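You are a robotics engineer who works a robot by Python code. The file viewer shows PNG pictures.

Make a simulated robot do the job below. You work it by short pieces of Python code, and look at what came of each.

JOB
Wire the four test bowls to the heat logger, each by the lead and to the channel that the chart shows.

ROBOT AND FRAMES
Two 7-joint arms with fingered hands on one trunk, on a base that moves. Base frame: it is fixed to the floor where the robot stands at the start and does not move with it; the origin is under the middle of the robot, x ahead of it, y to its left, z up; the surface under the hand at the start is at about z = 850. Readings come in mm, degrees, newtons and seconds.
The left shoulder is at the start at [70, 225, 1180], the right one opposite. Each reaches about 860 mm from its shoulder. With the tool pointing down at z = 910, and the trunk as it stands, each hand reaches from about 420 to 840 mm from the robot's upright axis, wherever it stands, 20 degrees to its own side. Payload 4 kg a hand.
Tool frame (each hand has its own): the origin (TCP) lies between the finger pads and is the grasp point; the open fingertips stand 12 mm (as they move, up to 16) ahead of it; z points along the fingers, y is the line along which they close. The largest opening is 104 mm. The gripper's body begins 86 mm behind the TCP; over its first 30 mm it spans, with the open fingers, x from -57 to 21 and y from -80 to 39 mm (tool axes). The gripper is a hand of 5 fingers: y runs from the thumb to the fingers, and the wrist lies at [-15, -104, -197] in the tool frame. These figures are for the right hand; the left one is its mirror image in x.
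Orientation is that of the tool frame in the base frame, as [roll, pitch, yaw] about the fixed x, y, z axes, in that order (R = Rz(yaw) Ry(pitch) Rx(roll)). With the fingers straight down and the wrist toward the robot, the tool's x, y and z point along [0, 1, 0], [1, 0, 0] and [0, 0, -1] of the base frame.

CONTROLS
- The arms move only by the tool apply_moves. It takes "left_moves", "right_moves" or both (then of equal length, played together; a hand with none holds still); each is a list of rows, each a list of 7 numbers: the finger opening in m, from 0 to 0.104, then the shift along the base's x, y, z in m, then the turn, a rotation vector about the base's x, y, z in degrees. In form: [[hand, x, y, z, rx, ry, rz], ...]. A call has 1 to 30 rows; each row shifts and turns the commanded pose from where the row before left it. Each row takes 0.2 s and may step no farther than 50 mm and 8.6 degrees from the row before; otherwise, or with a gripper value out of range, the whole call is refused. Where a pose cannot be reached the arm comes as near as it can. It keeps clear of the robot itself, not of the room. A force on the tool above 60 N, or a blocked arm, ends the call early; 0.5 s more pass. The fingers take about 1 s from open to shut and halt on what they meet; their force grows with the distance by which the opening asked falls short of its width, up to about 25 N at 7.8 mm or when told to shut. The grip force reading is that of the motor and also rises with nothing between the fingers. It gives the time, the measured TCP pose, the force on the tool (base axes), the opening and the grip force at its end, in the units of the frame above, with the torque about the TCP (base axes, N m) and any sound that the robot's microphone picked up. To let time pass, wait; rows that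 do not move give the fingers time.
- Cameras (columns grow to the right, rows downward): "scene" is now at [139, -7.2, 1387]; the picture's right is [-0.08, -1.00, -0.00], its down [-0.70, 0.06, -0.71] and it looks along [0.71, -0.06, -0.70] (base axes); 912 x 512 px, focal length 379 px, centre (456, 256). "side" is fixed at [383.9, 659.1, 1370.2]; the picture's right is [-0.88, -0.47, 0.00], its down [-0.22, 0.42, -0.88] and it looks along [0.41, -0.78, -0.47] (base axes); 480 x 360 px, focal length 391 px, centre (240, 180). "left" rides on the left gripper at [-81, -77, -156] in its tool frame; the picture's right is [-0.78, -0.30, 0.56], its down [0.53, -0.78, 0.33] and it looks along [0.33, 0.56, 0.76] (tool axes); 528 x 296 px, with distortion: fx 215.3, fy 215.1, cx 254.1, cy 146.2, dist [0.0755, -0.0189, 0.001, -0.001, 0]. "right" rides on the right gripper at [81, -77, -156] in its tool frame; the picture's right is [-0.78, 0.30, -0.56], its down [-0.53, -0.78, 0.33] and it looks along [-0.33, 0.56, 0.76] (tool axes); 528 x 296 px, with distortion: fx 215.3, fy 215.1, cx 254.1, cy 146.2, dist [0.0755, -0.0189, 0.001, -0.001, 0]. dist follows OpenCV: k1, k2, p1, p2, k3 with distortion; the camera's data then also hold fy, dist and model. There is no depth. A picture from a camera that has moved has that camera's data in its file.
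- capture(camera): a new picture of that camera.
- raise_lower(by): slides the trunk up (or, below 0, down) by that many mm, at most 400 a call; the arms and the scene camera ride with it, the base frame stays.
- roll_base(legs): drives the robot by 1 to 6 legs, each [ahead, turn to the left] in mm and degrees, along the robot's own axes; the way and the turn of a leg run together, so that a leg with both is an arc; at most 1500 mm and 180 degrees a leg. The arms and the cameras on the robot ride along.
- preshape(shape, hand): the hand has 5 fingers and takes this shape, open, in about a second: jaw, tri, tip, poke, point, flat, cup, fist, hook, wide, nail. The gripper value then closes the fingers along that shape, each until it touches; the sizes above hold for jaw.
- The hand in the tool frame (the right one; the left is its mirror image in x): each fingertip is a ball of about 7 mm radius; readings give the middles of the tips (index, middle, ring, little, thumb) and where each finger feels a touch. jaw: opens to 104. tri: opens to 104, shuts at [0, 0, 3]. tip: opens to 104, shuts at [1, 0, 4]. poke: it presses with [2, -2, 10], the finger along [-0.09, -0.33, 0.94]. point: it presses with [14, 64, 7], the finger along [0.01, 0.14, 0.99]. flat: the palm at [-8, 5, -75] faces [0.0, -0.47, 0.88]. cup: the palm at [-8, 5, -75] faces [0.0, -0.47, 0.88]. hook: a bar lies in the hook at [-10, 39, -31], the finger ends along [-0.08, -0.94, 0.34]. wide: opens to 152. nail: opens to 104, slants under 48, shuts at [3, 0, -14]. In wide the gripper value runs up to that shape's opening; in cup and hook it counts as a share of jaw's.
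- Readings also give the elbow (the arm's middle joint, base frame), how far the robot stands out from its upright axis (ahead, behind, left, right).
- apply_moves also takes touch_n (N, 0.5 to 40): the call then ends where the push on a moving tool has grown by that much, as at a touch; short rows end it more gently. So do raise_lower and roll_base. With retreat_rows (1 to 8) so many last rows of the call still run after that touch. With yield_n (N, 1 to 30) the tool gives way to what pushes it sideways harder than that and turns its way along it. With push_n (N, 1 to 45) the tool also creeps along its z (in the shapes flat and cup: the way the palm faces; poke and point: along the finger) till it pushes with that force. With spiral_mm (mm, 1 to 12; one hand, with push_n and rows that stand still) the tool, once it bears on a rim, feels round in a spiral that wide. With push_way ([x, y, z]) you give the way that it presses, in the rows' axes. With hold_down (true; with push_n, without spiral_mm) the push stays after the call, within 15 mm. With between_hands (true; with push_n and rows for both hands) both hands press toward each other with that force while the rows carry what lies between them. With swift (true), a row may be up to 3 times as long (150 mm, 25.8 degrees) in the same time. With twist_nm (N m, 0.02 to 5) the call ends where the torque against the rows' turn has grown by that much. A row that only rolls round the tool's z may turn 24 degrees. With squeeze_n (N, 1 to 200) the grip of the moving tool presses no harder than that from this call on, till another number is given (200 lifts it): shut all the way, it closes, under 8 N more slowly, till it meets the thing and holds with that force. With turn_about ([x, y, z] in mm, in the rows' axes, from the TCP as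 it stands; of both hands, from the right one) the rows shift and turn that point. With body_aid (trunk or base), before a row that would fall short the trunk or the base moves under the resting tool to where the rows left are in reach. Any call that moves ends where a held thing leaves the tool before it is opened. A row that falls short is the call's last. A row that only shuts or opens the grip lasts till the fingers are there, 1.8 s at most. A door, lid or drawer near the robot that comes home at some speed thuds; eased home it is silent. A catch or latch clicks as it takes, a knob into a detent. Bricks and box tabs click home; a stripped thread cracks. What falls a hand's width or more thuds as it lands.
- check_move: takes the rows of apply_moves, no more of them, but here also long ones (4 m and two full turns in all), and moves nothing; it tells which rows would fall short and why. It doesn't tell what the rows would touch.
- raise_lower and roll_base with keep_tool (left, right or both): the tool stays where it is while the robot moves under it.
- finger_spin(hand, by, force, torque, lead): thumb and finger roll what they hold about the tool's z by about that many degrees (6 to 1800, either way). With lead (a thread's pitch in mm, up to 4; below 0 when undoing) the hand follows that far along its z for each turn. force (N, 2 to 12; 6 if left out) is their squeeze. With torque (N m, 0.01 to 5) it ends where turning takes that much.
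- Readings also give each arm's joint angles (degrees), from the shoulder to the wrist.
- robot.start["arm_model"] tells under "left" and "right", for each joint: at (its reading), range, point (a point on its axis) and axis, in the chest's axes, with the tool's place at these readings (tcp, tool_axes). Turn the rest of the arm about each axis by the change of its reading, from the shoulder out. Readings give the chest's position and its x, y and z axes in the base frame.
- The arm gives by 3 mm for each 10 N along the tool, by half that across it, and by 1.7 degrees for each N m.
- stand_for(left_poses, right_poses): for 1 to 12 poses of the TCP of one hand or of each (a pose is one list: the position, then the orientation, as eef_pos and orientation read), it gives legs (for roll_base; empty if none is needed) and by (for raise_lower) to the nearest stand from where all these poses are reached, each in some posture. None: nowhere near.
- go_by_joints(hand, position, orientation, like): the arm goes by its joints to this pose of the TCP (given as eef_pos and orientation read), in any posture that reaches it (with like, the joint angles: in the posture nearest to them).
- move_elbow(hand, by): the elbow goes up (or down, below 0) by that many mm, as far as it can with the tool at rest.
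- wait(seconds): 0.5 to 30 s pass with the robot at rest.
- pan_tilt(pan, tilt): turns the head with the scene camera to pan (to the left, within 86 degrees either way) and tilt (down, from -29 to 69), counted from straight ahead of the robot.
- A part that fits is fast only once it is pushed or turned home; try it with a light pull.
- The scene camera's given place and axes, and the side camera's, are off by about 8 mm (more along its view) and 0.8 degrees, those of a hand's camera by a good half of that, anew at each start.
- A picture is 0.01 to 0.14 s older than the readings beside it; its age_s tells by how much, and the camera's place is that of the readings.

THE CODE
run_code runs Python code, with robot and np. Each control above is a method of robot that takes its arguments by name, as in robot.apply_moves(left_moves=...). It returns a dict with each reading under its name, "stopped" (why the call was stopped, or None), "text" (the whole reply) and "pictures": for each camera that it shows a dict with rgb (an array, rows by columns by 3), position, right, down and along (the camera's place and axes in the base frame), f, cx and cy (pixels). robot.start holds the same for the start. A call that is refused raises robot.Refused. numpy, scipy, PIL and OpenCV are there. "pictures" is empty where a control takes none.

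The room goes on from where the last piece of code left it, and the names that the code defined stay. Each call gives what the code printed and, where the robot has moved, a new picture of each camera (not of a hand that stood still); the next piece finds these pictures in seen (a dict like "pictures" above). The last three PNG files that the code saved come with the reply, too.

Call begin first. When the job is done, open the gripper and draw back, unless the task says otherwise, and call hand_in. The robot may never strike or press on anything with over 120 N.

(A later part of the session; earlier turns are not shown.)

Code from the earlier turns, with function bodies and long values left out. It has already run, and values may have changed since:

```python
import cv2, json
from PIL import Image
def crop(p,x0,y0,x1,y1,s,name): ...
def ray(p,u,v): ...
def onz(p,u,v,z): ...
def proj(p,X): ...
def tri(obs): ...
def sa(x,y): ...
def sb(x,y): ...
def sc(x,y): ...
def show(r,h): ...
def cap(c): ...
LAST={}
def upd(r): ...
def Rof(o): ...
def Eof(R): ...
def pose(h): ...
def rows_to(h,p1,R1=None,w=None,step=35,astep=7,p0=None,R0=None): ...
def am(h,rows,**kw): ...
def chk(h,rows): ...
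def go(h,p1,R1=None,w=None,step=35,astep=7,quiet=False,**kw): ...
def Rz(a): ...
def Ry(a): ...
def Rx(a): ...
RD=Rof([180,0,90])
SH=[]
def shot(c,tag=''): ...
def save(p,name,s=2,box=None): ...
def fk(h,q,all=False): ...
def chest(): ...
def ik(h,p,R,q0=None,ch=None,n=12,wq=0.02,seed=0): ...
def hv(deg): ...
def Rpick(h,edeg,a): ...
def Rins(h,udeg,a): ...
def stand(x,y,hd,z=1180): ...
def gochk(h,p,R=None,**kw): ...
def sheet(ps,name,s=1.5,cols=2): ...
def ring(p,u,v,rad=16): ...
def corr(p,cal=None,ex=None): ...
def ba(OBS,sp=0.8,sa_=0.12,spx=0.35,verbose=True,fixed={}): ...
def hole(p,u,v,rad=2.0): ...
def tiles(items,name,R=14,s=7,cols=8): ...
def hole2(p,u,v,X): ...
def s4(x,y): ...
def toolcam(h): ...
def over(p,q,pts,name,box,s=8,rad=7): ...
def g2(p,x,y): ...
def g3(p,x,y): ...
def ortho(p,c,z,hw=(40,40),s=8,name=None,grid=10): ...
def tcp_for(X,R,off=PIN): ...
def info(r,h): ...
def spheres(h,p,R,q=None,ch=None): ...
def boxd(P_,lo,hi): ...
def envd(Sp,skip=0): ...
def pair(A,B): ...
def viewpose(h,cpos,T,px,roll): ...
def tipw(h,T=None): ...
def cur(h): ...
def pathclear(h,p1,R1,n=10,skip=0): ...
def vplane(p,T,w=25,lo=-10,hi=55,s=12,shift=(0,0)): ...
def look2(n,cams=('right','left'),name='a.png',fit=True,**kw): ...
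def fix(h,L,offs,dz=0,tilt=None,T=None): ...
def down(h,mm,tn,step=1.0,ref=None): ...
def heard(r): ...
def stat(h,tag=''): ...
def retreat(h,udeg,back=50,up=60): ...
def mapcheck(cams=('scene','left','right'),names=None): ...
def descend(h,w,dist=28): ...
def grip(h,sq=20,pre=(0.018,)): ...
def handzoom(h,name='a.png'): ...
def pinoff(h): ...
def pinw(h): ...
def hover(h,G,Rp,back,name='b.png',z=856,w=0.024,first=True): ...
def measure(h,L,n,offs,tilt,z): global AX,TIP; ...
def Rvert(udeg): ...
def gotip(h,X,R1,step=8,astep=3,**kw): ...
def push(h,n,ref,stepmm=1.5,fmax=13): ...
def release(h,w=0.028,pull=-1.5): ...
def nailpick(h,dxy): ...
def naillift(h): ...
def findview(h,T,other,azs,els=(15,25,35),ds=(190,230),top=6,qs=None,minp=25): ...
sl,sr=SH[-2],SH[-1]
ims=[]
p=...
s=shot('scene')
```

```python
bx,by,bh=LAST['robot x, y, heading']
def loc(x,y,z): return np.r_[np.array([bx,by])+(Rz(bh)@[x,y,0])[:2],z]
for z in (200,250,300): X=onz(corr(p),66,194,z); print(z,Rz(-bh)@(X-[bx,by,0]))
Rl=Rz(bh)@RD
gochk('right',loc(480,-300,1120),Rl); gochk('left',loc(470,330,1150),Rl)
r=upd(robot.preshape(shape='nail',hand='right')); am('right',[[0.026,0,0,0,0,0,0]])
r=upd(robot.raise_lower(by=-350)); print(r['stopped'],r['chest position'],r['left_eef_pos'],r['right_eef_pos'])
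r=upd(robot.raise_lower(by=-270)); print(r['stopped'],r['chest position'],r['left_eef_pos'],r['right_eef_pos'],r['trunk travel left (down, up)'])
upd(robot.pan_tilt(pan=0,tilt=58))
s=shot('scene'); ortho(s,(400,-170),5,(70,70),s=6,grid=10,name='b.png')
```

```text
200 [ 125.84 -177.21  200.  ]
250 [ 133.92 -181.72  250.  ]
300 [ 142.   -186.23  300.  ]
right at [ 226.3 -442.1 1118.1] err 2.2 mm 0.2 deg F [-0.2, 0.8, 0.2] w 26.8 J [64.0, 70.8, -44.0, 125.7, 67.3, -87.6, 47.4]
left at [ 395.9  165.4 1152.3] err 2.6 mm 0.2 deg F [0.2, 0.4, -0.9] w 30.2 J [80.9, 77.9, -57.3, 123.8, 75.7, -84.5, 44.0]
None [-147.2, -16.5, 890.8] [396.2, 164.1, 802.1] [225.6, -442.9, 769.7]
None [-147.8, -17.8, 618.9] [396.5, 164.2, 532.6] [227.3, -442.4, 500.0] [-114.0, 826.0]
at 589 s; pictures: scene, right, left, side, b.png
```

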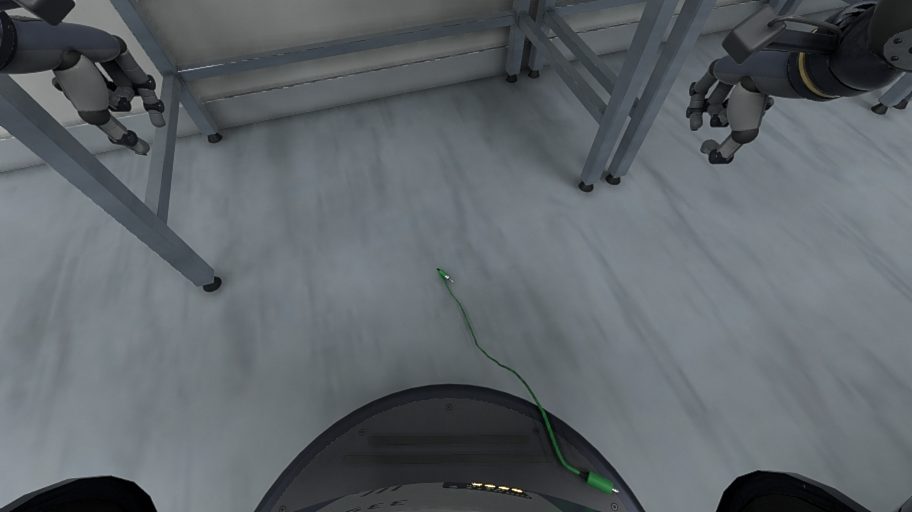

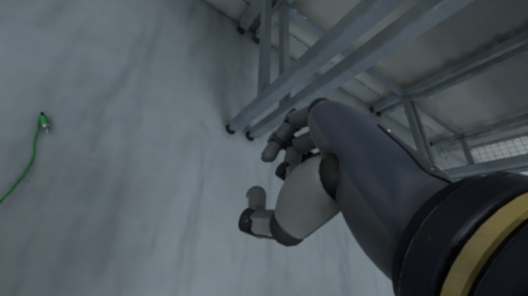

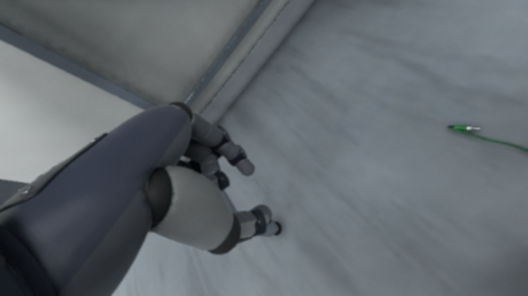

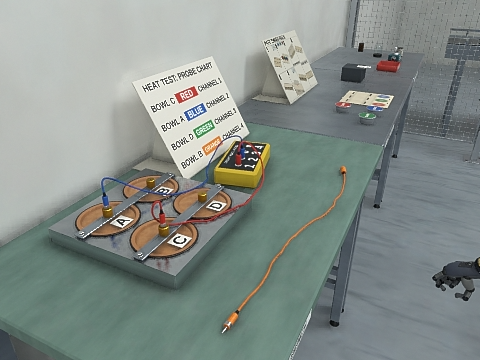

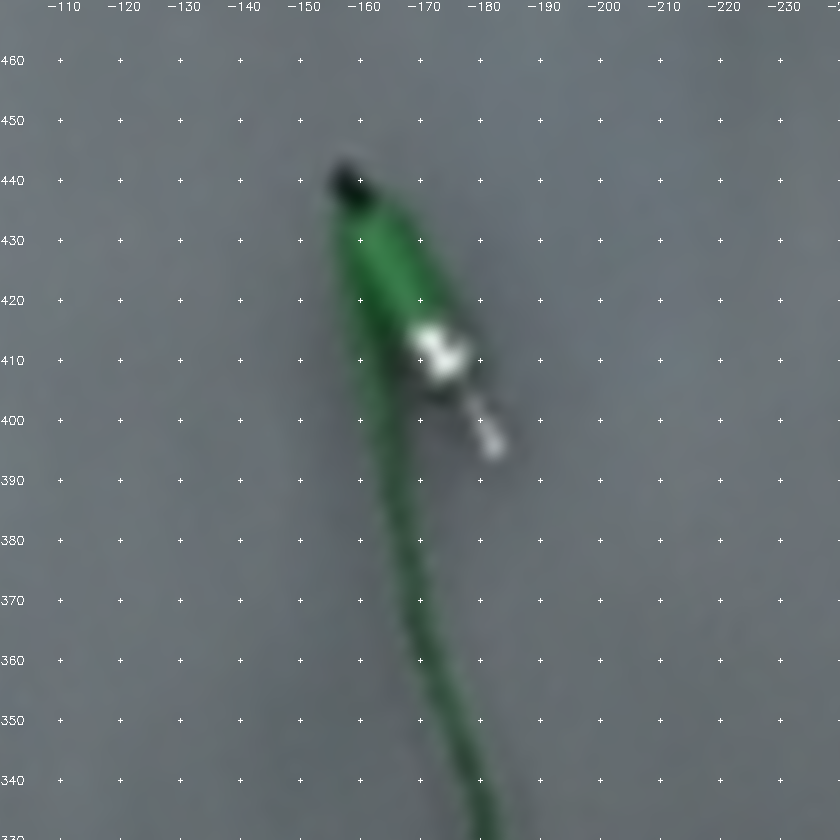

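```python
r=upd(robot.preshape(shape='nail',hand='left')); am('left',[[0.026,0,0,0,0,0,0]])
Rf=Rpick('left',-153,0)
for P_ in ([400,-20,300],[420,-120,130],[425,-130,60]):
    if not gochk('left',P_,Rf): break
    print(LAST['left_elbow'],LAST['chest position'])
upd(robot.wait(seconds=0.5)); p=shot('left'); ortho(p,(405,-168),5,(55,55),s=8,name='b.png')
```

```text
left at [400.8 -19.8 296.8] err 3.3 mm 0.3 deg F [-0.1, 0.2, 1.2] w 26.3 J [61.3, 52.5, -75.1, 106.9, 66.4, -50.1, 7.8]
[240.1, 361.4, 519.9] [-147.3, -18.0, 615.6]
left at [ 420.3 -121.4  133.3] err 3.6 mm 0.2 deg F [0.5, 0.2, 0.4] w 26.3 J [51.2, 27.2, -80.5, 74.2, 56.4, -35.5, 3.9]
[250.3, 237.3, 430.8] [-148.4, -18.0, 620.7]
left at [ 424.1 -130.1   60.7] err 1.1 mm 0.4 deg F [0.6, -0.5, 0.6] w 26.3 J [47.1, 18.9, -81.5, 56.6, 63.3, -26.7, -7.8]
[235.4, 197.5, 405.5] [-148.3, -18.0, 620.6]
at 597 s; pictures: scene, left, side, b.png
```

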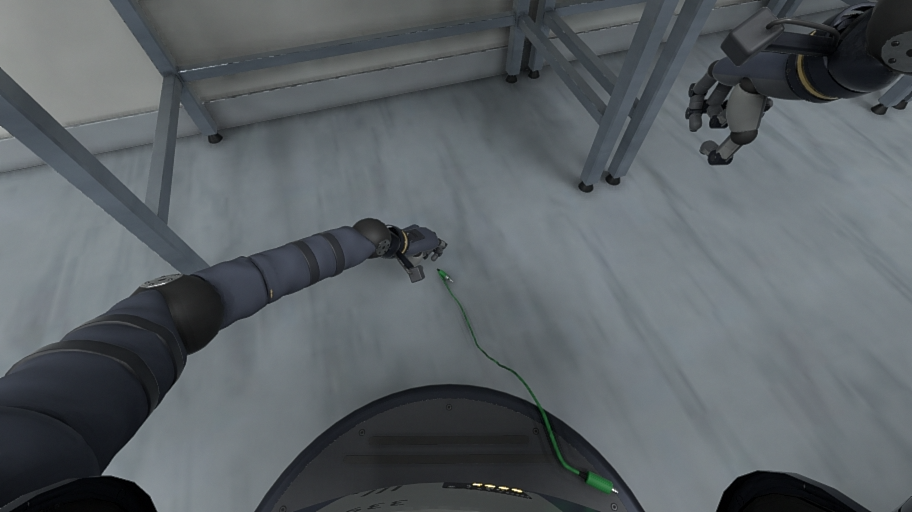

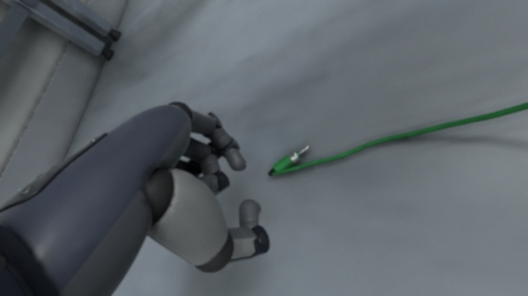

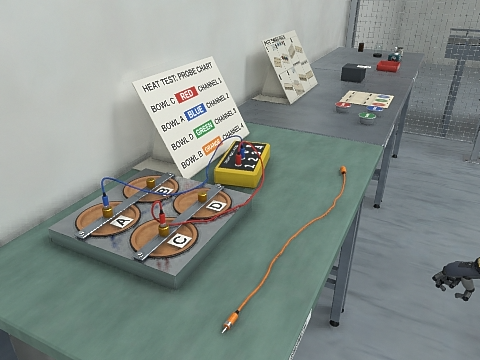

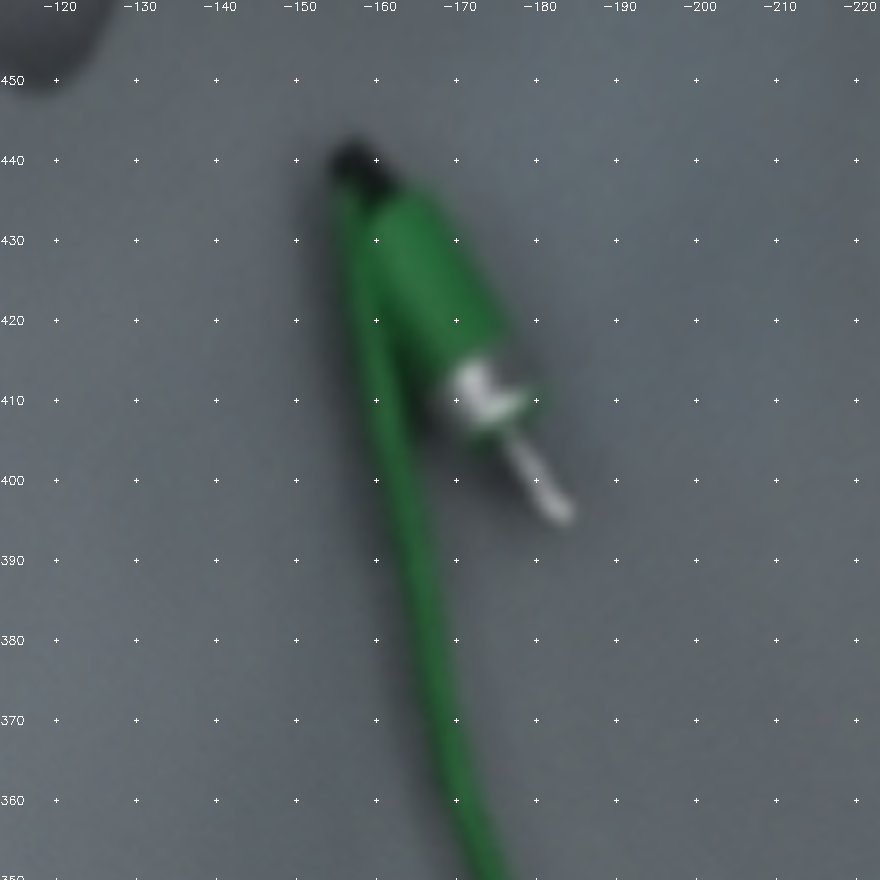

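```python
print(pose('left'), pose('right'))
ps=shot('scene'); pl=shot('left'); pr=shot('right')
save(ps,'a.png',1.5); save(pl,'b.png',2); save(pr,'c.png',2)
```

```text
(array([ 424.1, -130.1,   60.3]), array([[ 0.89,  0.46, -0.  ],
       [ 0.46, -0.89, -0.  ],
       [-0.  ,  0.  , -1.  ]])) (array([ 226.4, -442.9,  500.5]), array([[ 0.28,  0.96,  0.  ],
       [ 0.96, -0.28,  0.  ],
       [ 0.  ,  0.  , -1.  ]]))
at 597 s; pictures: a.png, b.png, c.png
```

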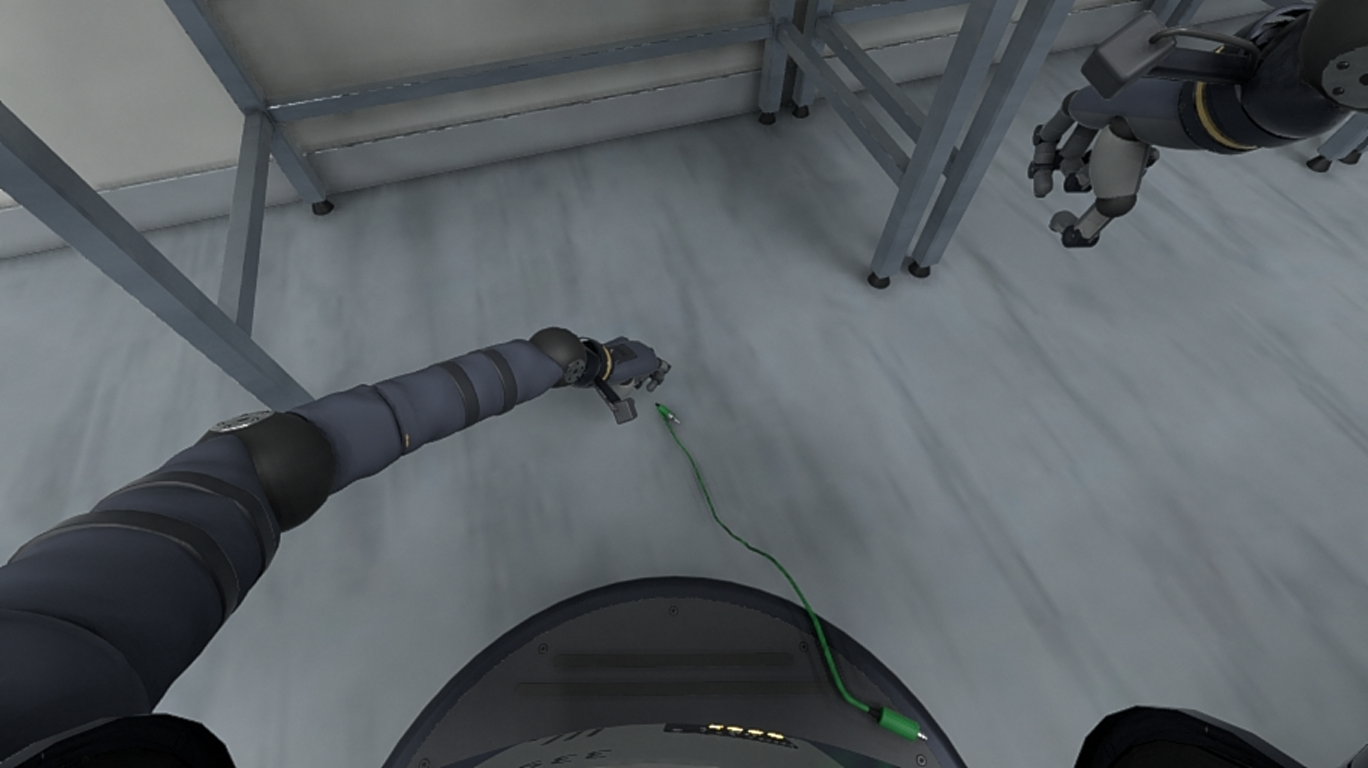

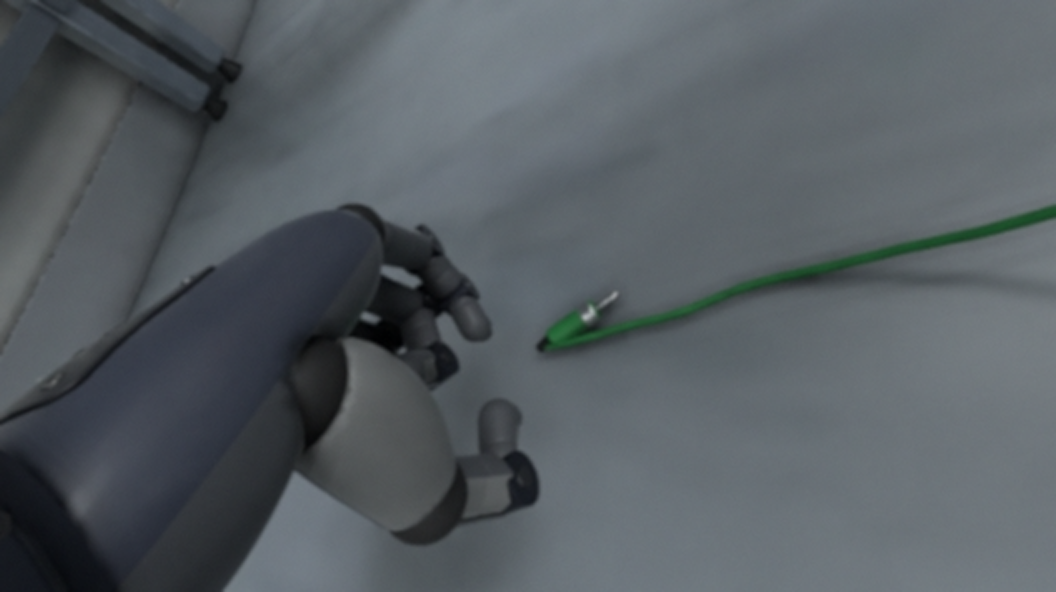

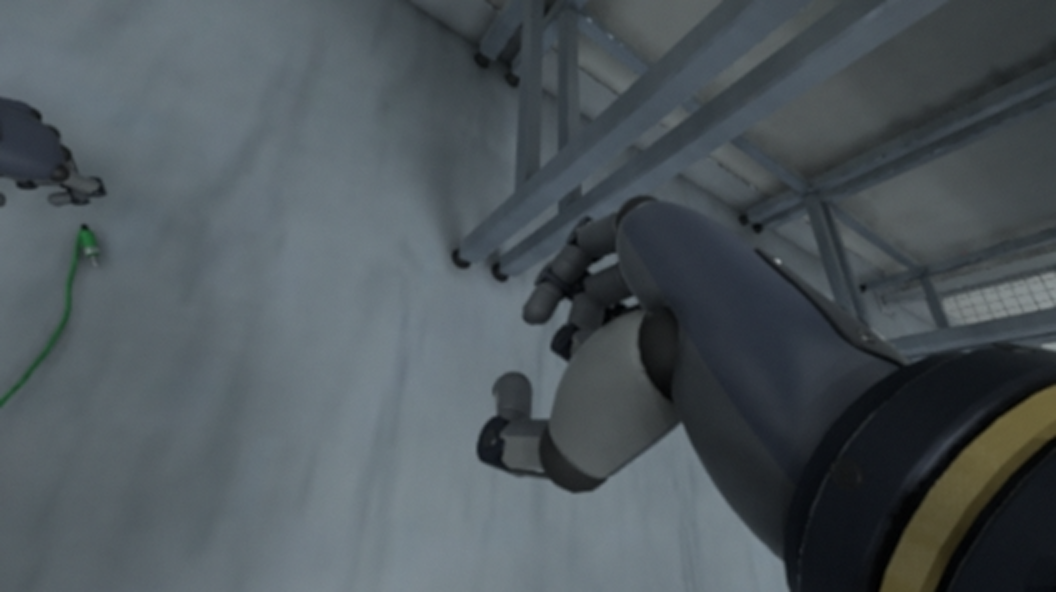

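```python
e=hv(-151); n=np.array([e[1],-e[0],0]); print(e,n)
Gf=np.array([421,-168,6.])+2*n+2*e
Rf=Rpick('left',-151,0)
print(pinoff('left'))
go('left',tcp_for(Gf+[0,0,30],Rf,pinoff('left')),Rf,w=0.026,step=15)
upd(robot.wait(seconds=0.5)); p=shot('left'); print(pinw('left'))
im=ortho(p,Gf,6,(45,45)); c=pinw('left'); cv2.drawMarker(im,(int((Gf[1]+45-c[1])*8),int((Gf[0]+45-c[0])*8)),(255,0,255),cv2.MARKER_CROSS,30,1); Image.fromarray(im).save('b.png')
```

```text
[-0.87 -0.48  0.  ] [-0.48  0.87  0.  ]
[ -2.7   0.  -14.5]
left at [ 420.2 -164.    21.2] err 2.0 mm 0.4 deg F [0.0, 0.2, -0.4] w 26.3 J [45.3, 7.2, -80.8, 38.8, 68.6, -22.0, -16.4]
[ 417.79 -165.43   35.89]
at 599 s; pictures: scene, left, side, b.png
```

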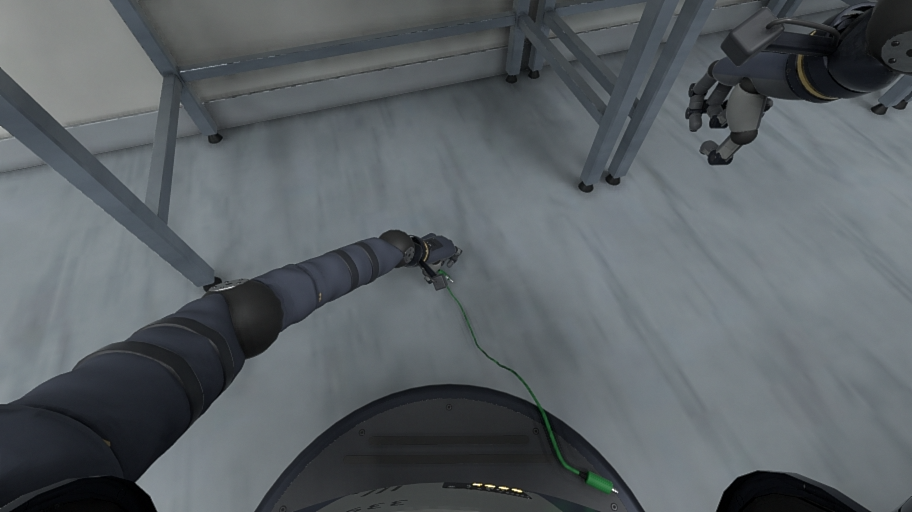

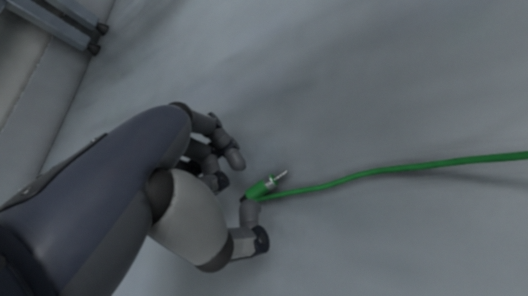

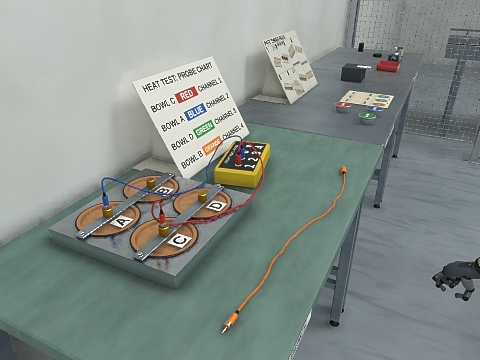

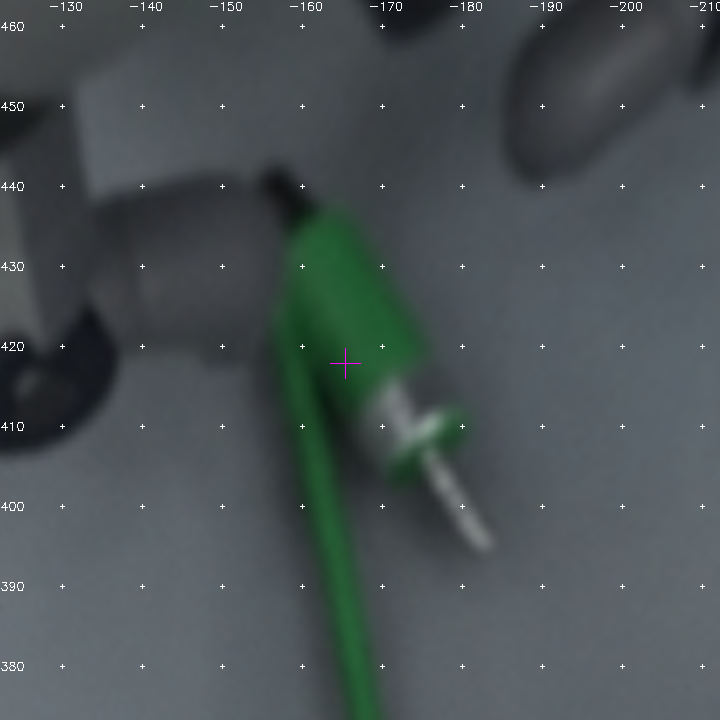

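```python
h='left'
r=am(h,[[0.026,0.001,0,-0.005,0,0,0]]+[[0.026,0,0,-0.005,0,0,0]]*2+[[0.026,0,0,-0.0015,0,0,0]]*16,touch_n=3); print(pinw(h),r.get(h+'_touch'),r[h+'_ft_force'])
handzoom(h,'b.png')
r=am(h,[[0.0,0,0,0,0,0,0]]*5,squeeze_n=5,push_n=3,push_way=[0,0,-1]); print(pinw(h),r[h+'_gripper_width'],r[h+'_grasp_force'],r.get(h+'_touch'),r[h+'_ft_force'])
handzoom(h,'a.png')
```

```text
STOP stopped in row 15 (left hand): the force on the tool changed by as much as was asked; the commanded pose now lies on the row's line, as far along as the tool got
[ 418.99 -166.62    7.89] [[-5.4, 16.0, -6.4], None, None, None, None] [-0.6, -2.1, 2.5]
[ 418.01 -165.42    7.9 ] 10.5 5.9 [[-2.2, 8.2, -15.2], None, None, None, [-3.1, -5.1, -18.0]] [0.0, -0.2, 0.6]
at 605 s; pictures: scene, left, side, b.png, a.png
```

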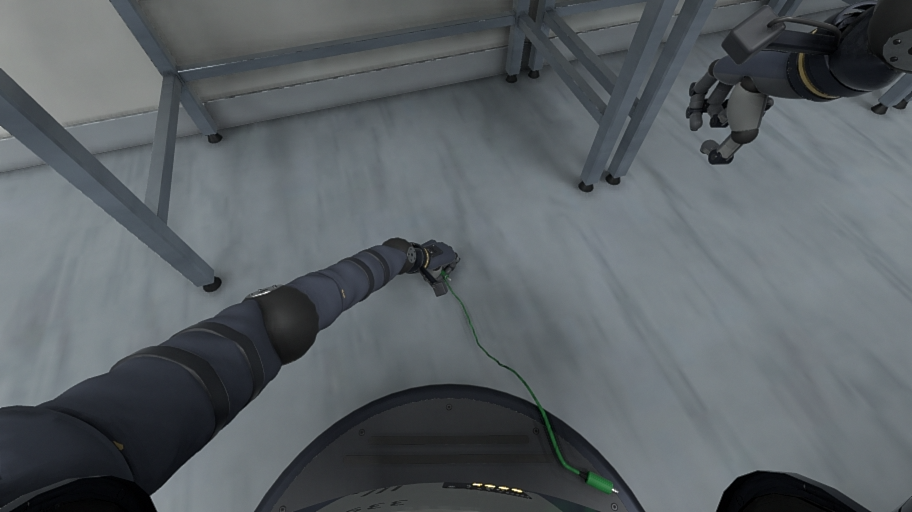

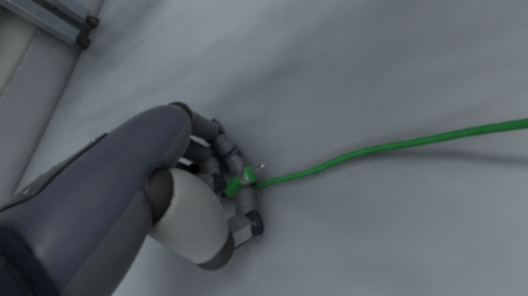

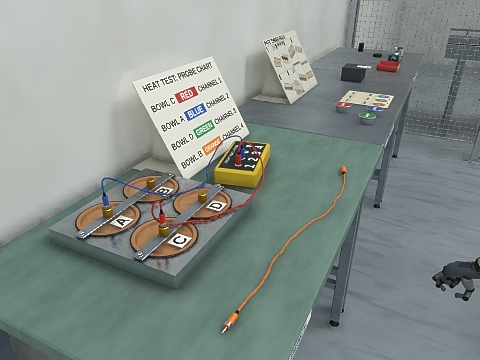

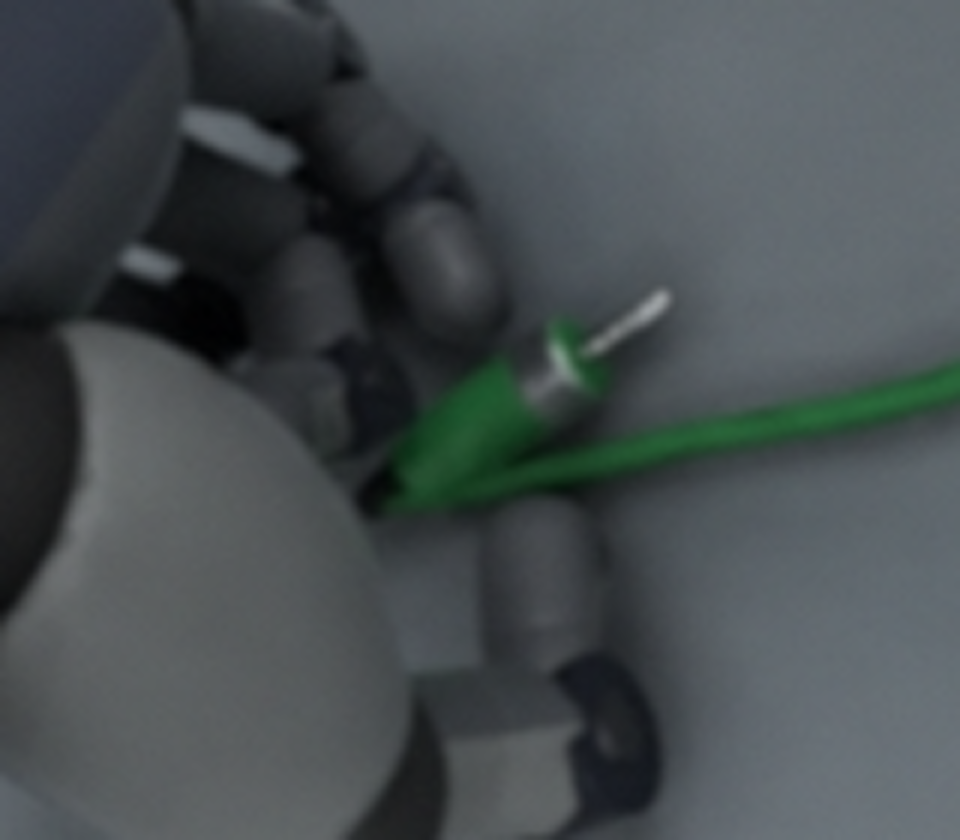

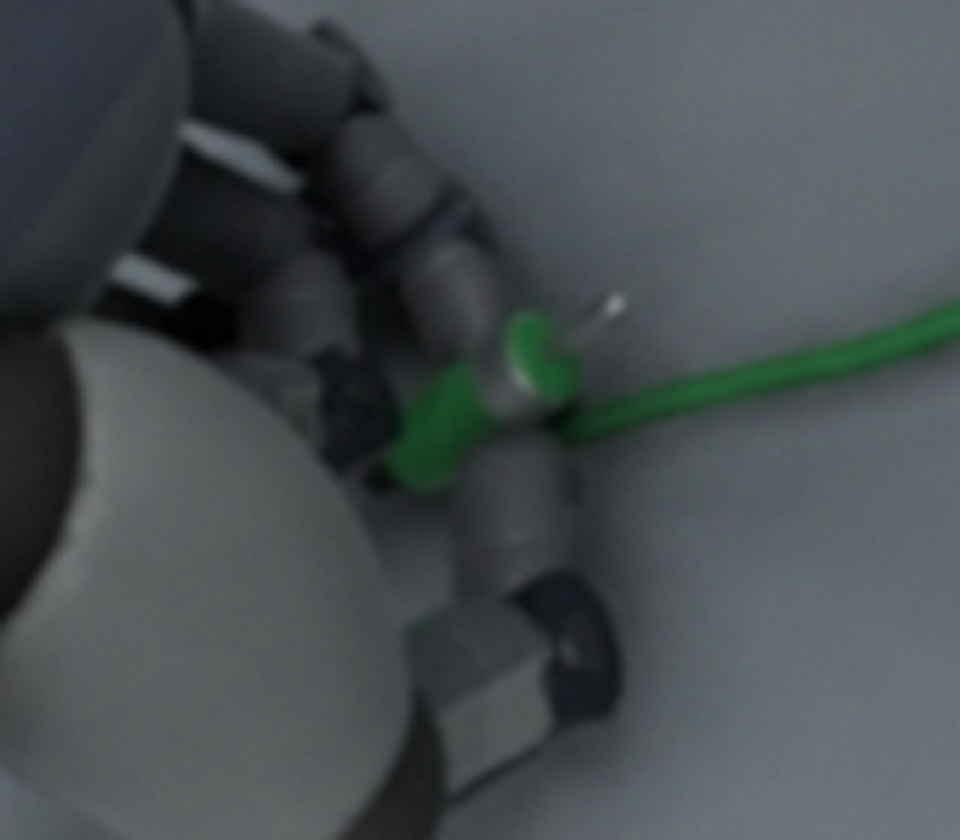

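```python
naillift('left'); print(LAST['left_gripper_width'], pinw('left'))
```

```text
9.9 [[-2.2, 7.1, -16.7], None, None, None, [-3.0, -3.7, -17.5]] [0.1, 0.8, 0.5]
10.2 [[-3.0, 7.2, -16.4], None, None, None, [-2.8, -3.2, -17.1]] [-0.8, 0.0, -0.3]
20.0 [[-2.4, 7.5, -15.6], None, None, None, [-2.8, -3.5, -18.1]] [-1.3, 0.1, 0.4]
19.8 [[-2.5, 7.7, -16.7], None, None, None, [-3.2, -3.1, -18.1]] [0.1, 0.4, -1.0]
8.4 [ 418.28 -165.76   51.99]
at 609 s; pictures: scene, left, side, a.png
```

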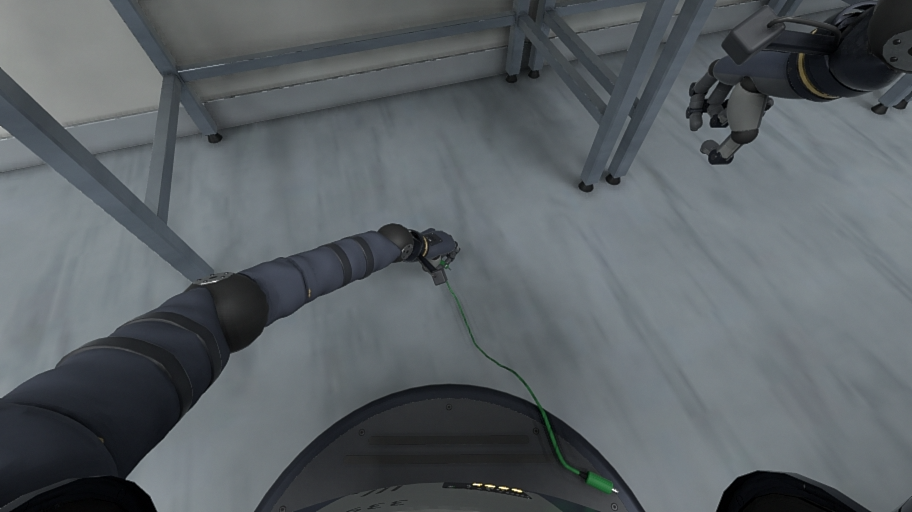

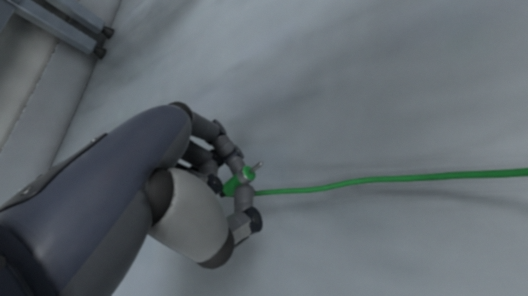

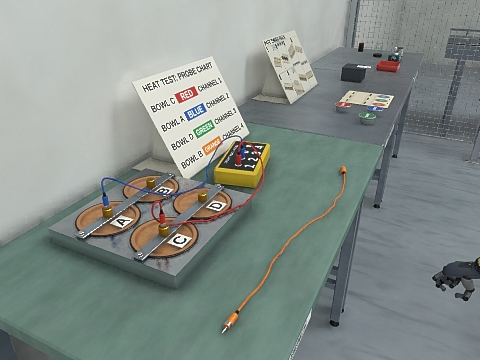

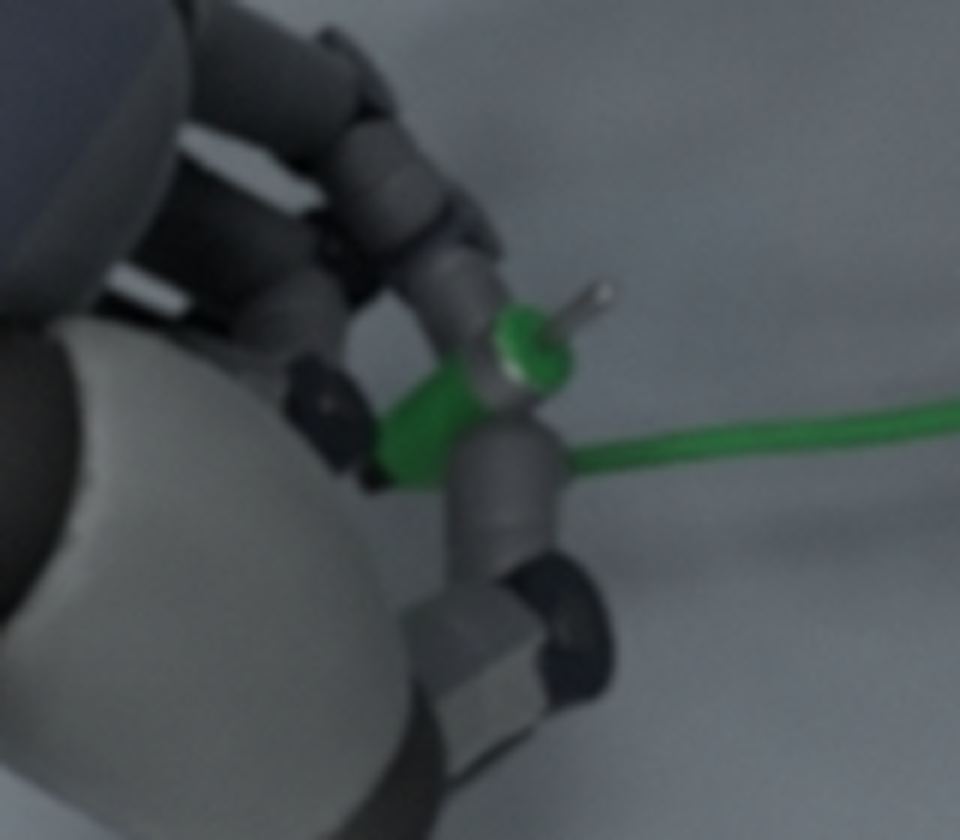

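```python
print(bx,by,bh,LAST['chest_position'] if 'chest_position' in LAST else [k for k in LAST.keys()])
p,R=pose('left')
for tgt in [loc(480,-40,330),loc(460,-40,400),loc(500,-40,400)]:
    print(tgt,chk('left',rows_to('left',tgt,R))['text'][:400])
```

```text
-148.6 -19.6 -16.4 ['stopped', 'text', 'time_s', 'left_eef_pos', 'left_orientation', 'left_ft_force', 'left_moment', 'left_gripper_width', 'left_grasp_force', 'left_shape', 'left_fingertips', 'left_touch', 'left_joint angles', 'left_elbow', 'right_eef_pos', 'right_orientation', 'right_ft_force', 'right_moment', 'right_gripper_width', 'right_grasp_force', 'right_shape', 'right_fingertips', 'right_joint angles', 'right_elbow', "left joints allow a turn about the tool's z of", 'trunk travel left (down, up)', 'robot x, y, heading', 'stands out', 'chest position', 'chest axes', 'head pan, tilt']
[ 300.58 -193.5   330.  ] every row is in reach
left fingertips at the last pose, as now bent (base frame): [[302.0, -206.0, 344.0], [307.0, -189.0, 388.0], [321.0, -179.0, 394.0], [330.0, -172.0, 399.0], [294.0, -188.0, 346.0]]
[ 281.39 -187.85  400.  ] every row is in reach
left fingertips at the last pose, as now bent (base frame): [[283.0, -201.0, 414.0], [288.0, -184.0, 458.0], [301.0, -174.0, 464.0], [311.0, -167.0, 470.0], [275.0, -183.0, 416.0]]
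[ 319.76 -199.14  400.  ] every row is in reach
left fingertips at the last pose, as now bent (base frame): [[321.0, -212.0, 415.0], [326.0, -196.0, 459.0], [339.0, -186.0, 465.0], [349.0, -178.0, 470.0], [313.0, -195.0, 417.0]]
at 609 s; pictures: scene, side
```

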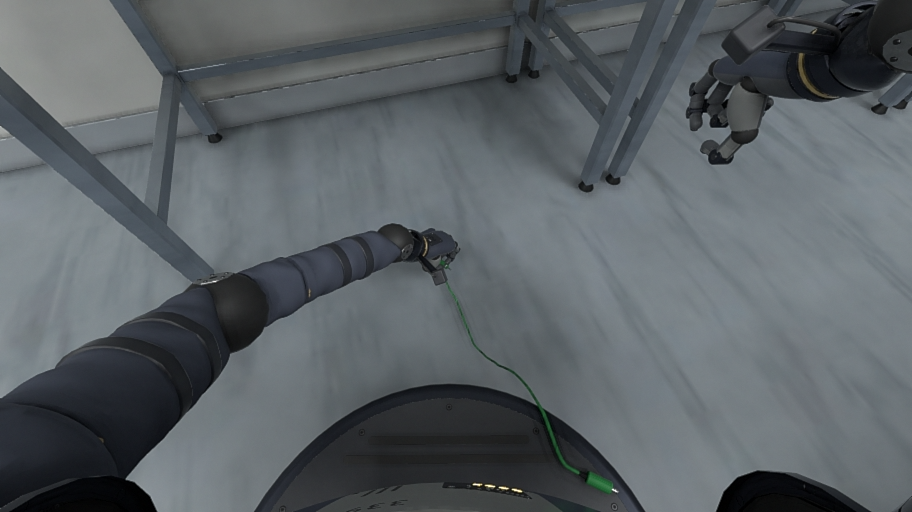

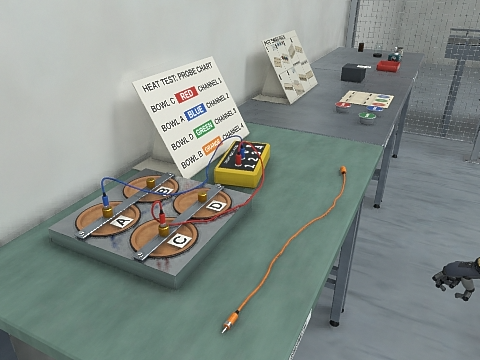

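```python
r=go('left',loc(470,-30,420),R,w=0.0,step=25)
print(r['left_grasp_force'],r['left_touch'],r['left_elbow'],r['right_elbow'],r['stands out'],r['chest position'],r['trunk travel left (down, up)'])
handzoom('left');
```

```text
left at [ 292.4 -184.2  419. ] err 3.6 mm 0.2 deg F [-0.1, 0.2, -0.8] w 8.3 J [71.0, 24.3, -69.9, 115.1, 54.8, -79.5, 39.7]
19.9 [[-3.0, 7.0, -15.7], None, None, None, [-2.5, -4.7, -17.4]] [297.3, 210.4, 527.4] [-120.9, -580.0, 580.6] [542.0, 270.0, 412.0, 609.0] [-146.4, -18.4, 619.7] [-115.0, 825.0]
at 613 s; pictures: scene, left, side, a.png
```

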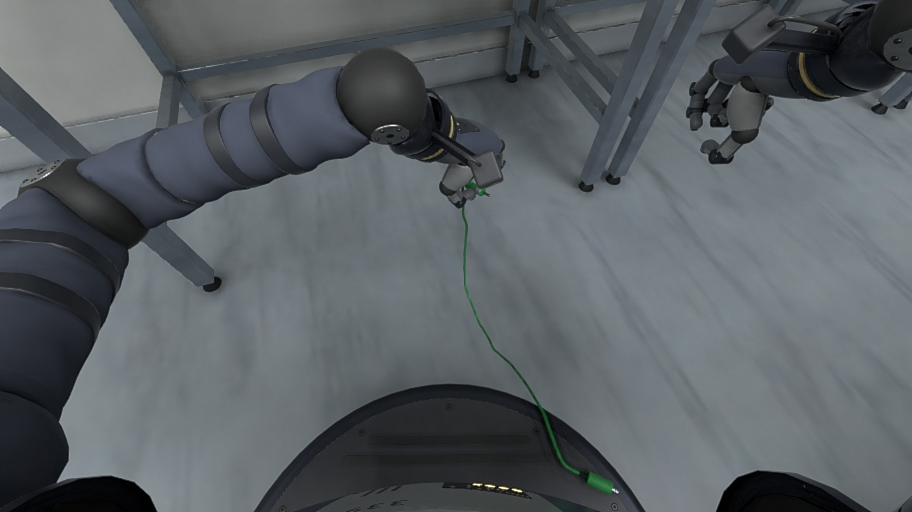

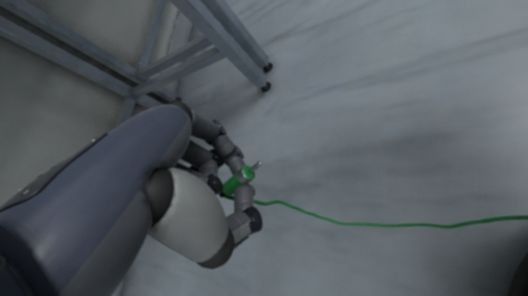

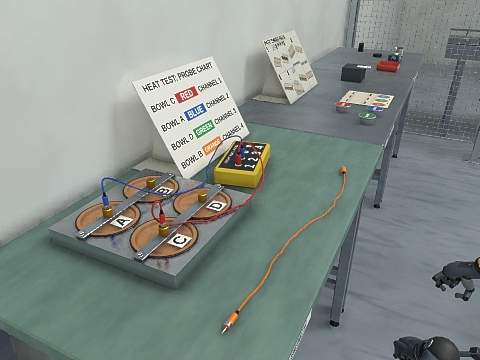

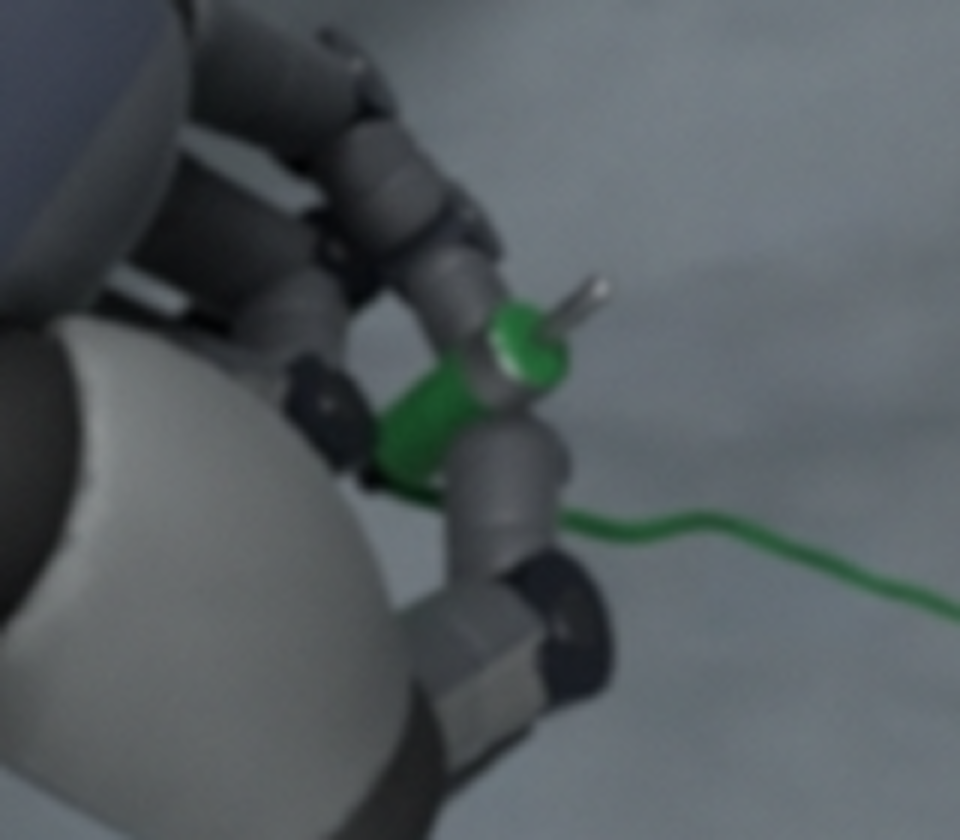

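```python
r=upd(robot.raise_lower(by=330)); print(r['stopped'],r['left_grasp_force'],r['left_touch'],r['left_ft_force'],heard(r),r['left_eef_pos'])
p=shot('left')
```

```text
None 20.1 [[-2.6, 7.7, -16.0], None, None, None, [-3.1, -3.3, -17.8]] [-0.4, -0.2, -1.1] [] [292.4, -184.7, 746.1]
at 618 s; pictures: scene, right, left, side
```

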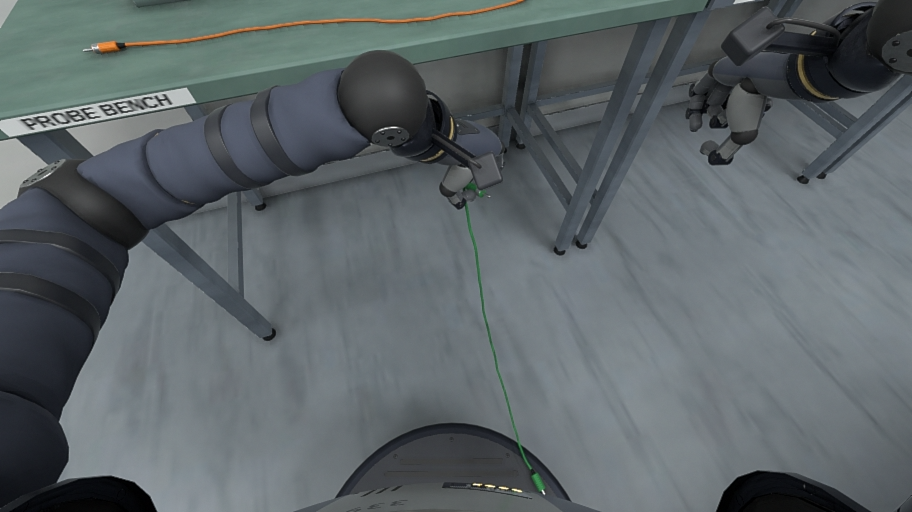

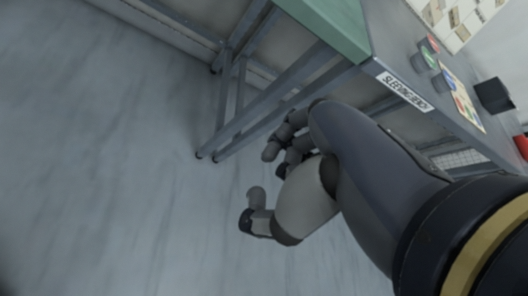

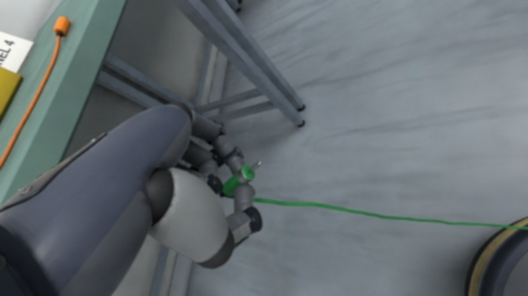

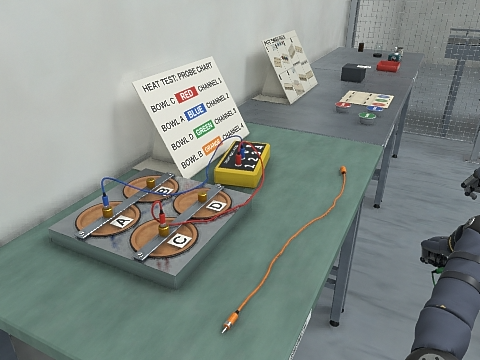

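```python
r=upd(robot.raise_lower(by=200,touch_n=6)); print(r['stopped'],r['left_grasp_force'],r['left_touch'],r['left_ft_force'],heard(r),r['left_eef_pos'])
if not r['stopped']:
    r=upd(robot.raise_lower(by=120)); print(r['stopped'],r['left_grasp_force'],r['left_touch'],r['left_ft_force'],heard(r),r['left_eef_pos'],r['chest position'])
```

```text
None 20.1 [[-3.4, 6.4, -15.4], None, None, None, [-3.4, -4.2, -18.2]] [-0.5, 1.1, -0.4] [] [292.8, -184.5, 947.1]
None 20.1 [[-3.1, 6.7, -15.4], None, None, None, [-3.5, -4.4, -17.8]] [-0.1, -0.1, -1.5] [] [292.6, -184.4, 1068.1] [-147.1, -18.6, 1269.7]
at 633 s; pictures: scene, right, left, side
```

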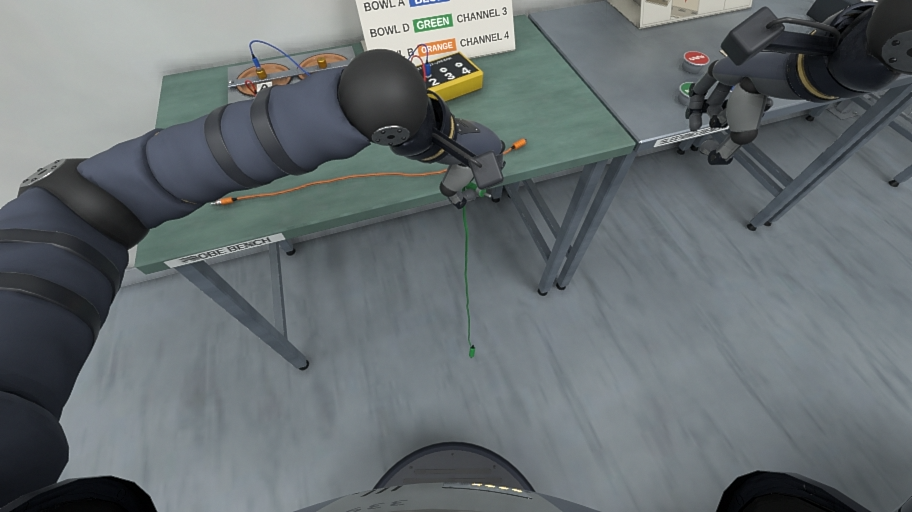

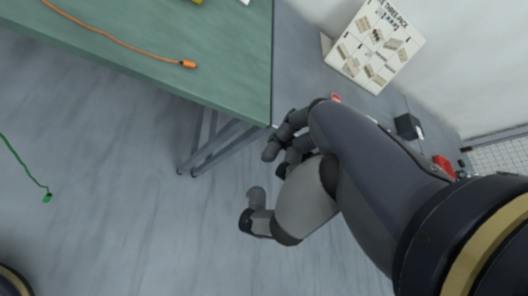

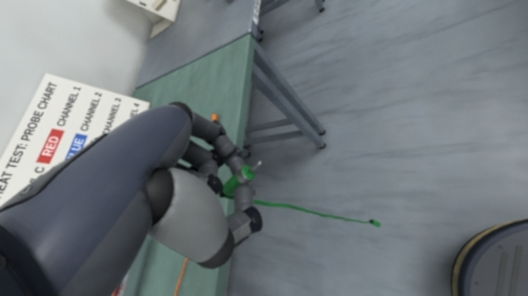

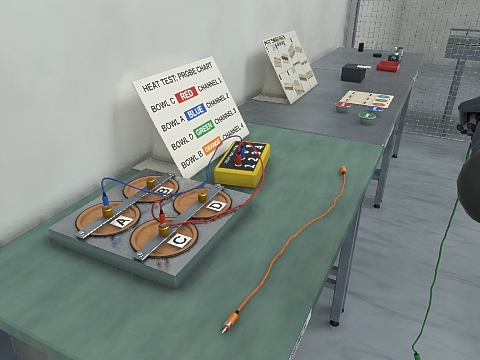

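```python
r=upd(robot.raise_lower(by=150)); print(r['stopped'],r['left_grasp_force'],r['chest position'],r['trunk travel left (down, up)'])
Rt=Rpick('left',-70+bh,60)
for tgt in [loc(480,150,1400),loc(490,200,1560)]:
    print(tgt,chk('left',rows_to('left',tgt,Rt,step=80))['text'][:300])
```

```text
None 20.4 [-146.9, -16.7, 1418.9] [-915.0, 25.0]
[ 354.22  -11.23 1400.  ] every row is in reach
left fingertips at the last pose, as now bent (base frame): [[364.0, 1.0, 1412.0], [349.0, 44.0, 1424.0], [346.0, 58.0, 1412.0], [344.0, 68.0, 1404.0], [345.0, 2.0, 1413.0]]
[ 377.93   33.92 1560.  ] every row is in reach
left fingertips at the last pose, as now bent (base frame): [[387.0, 45.0, 1572.0], [372.0, 88.0, 1584.0], [370.0, 102.0, 1572.0], [367.0, 112.0, 1564.0], [368.0, 46.0, 1572.0]]
at 640 s; pictures: scene, right, left, side
```

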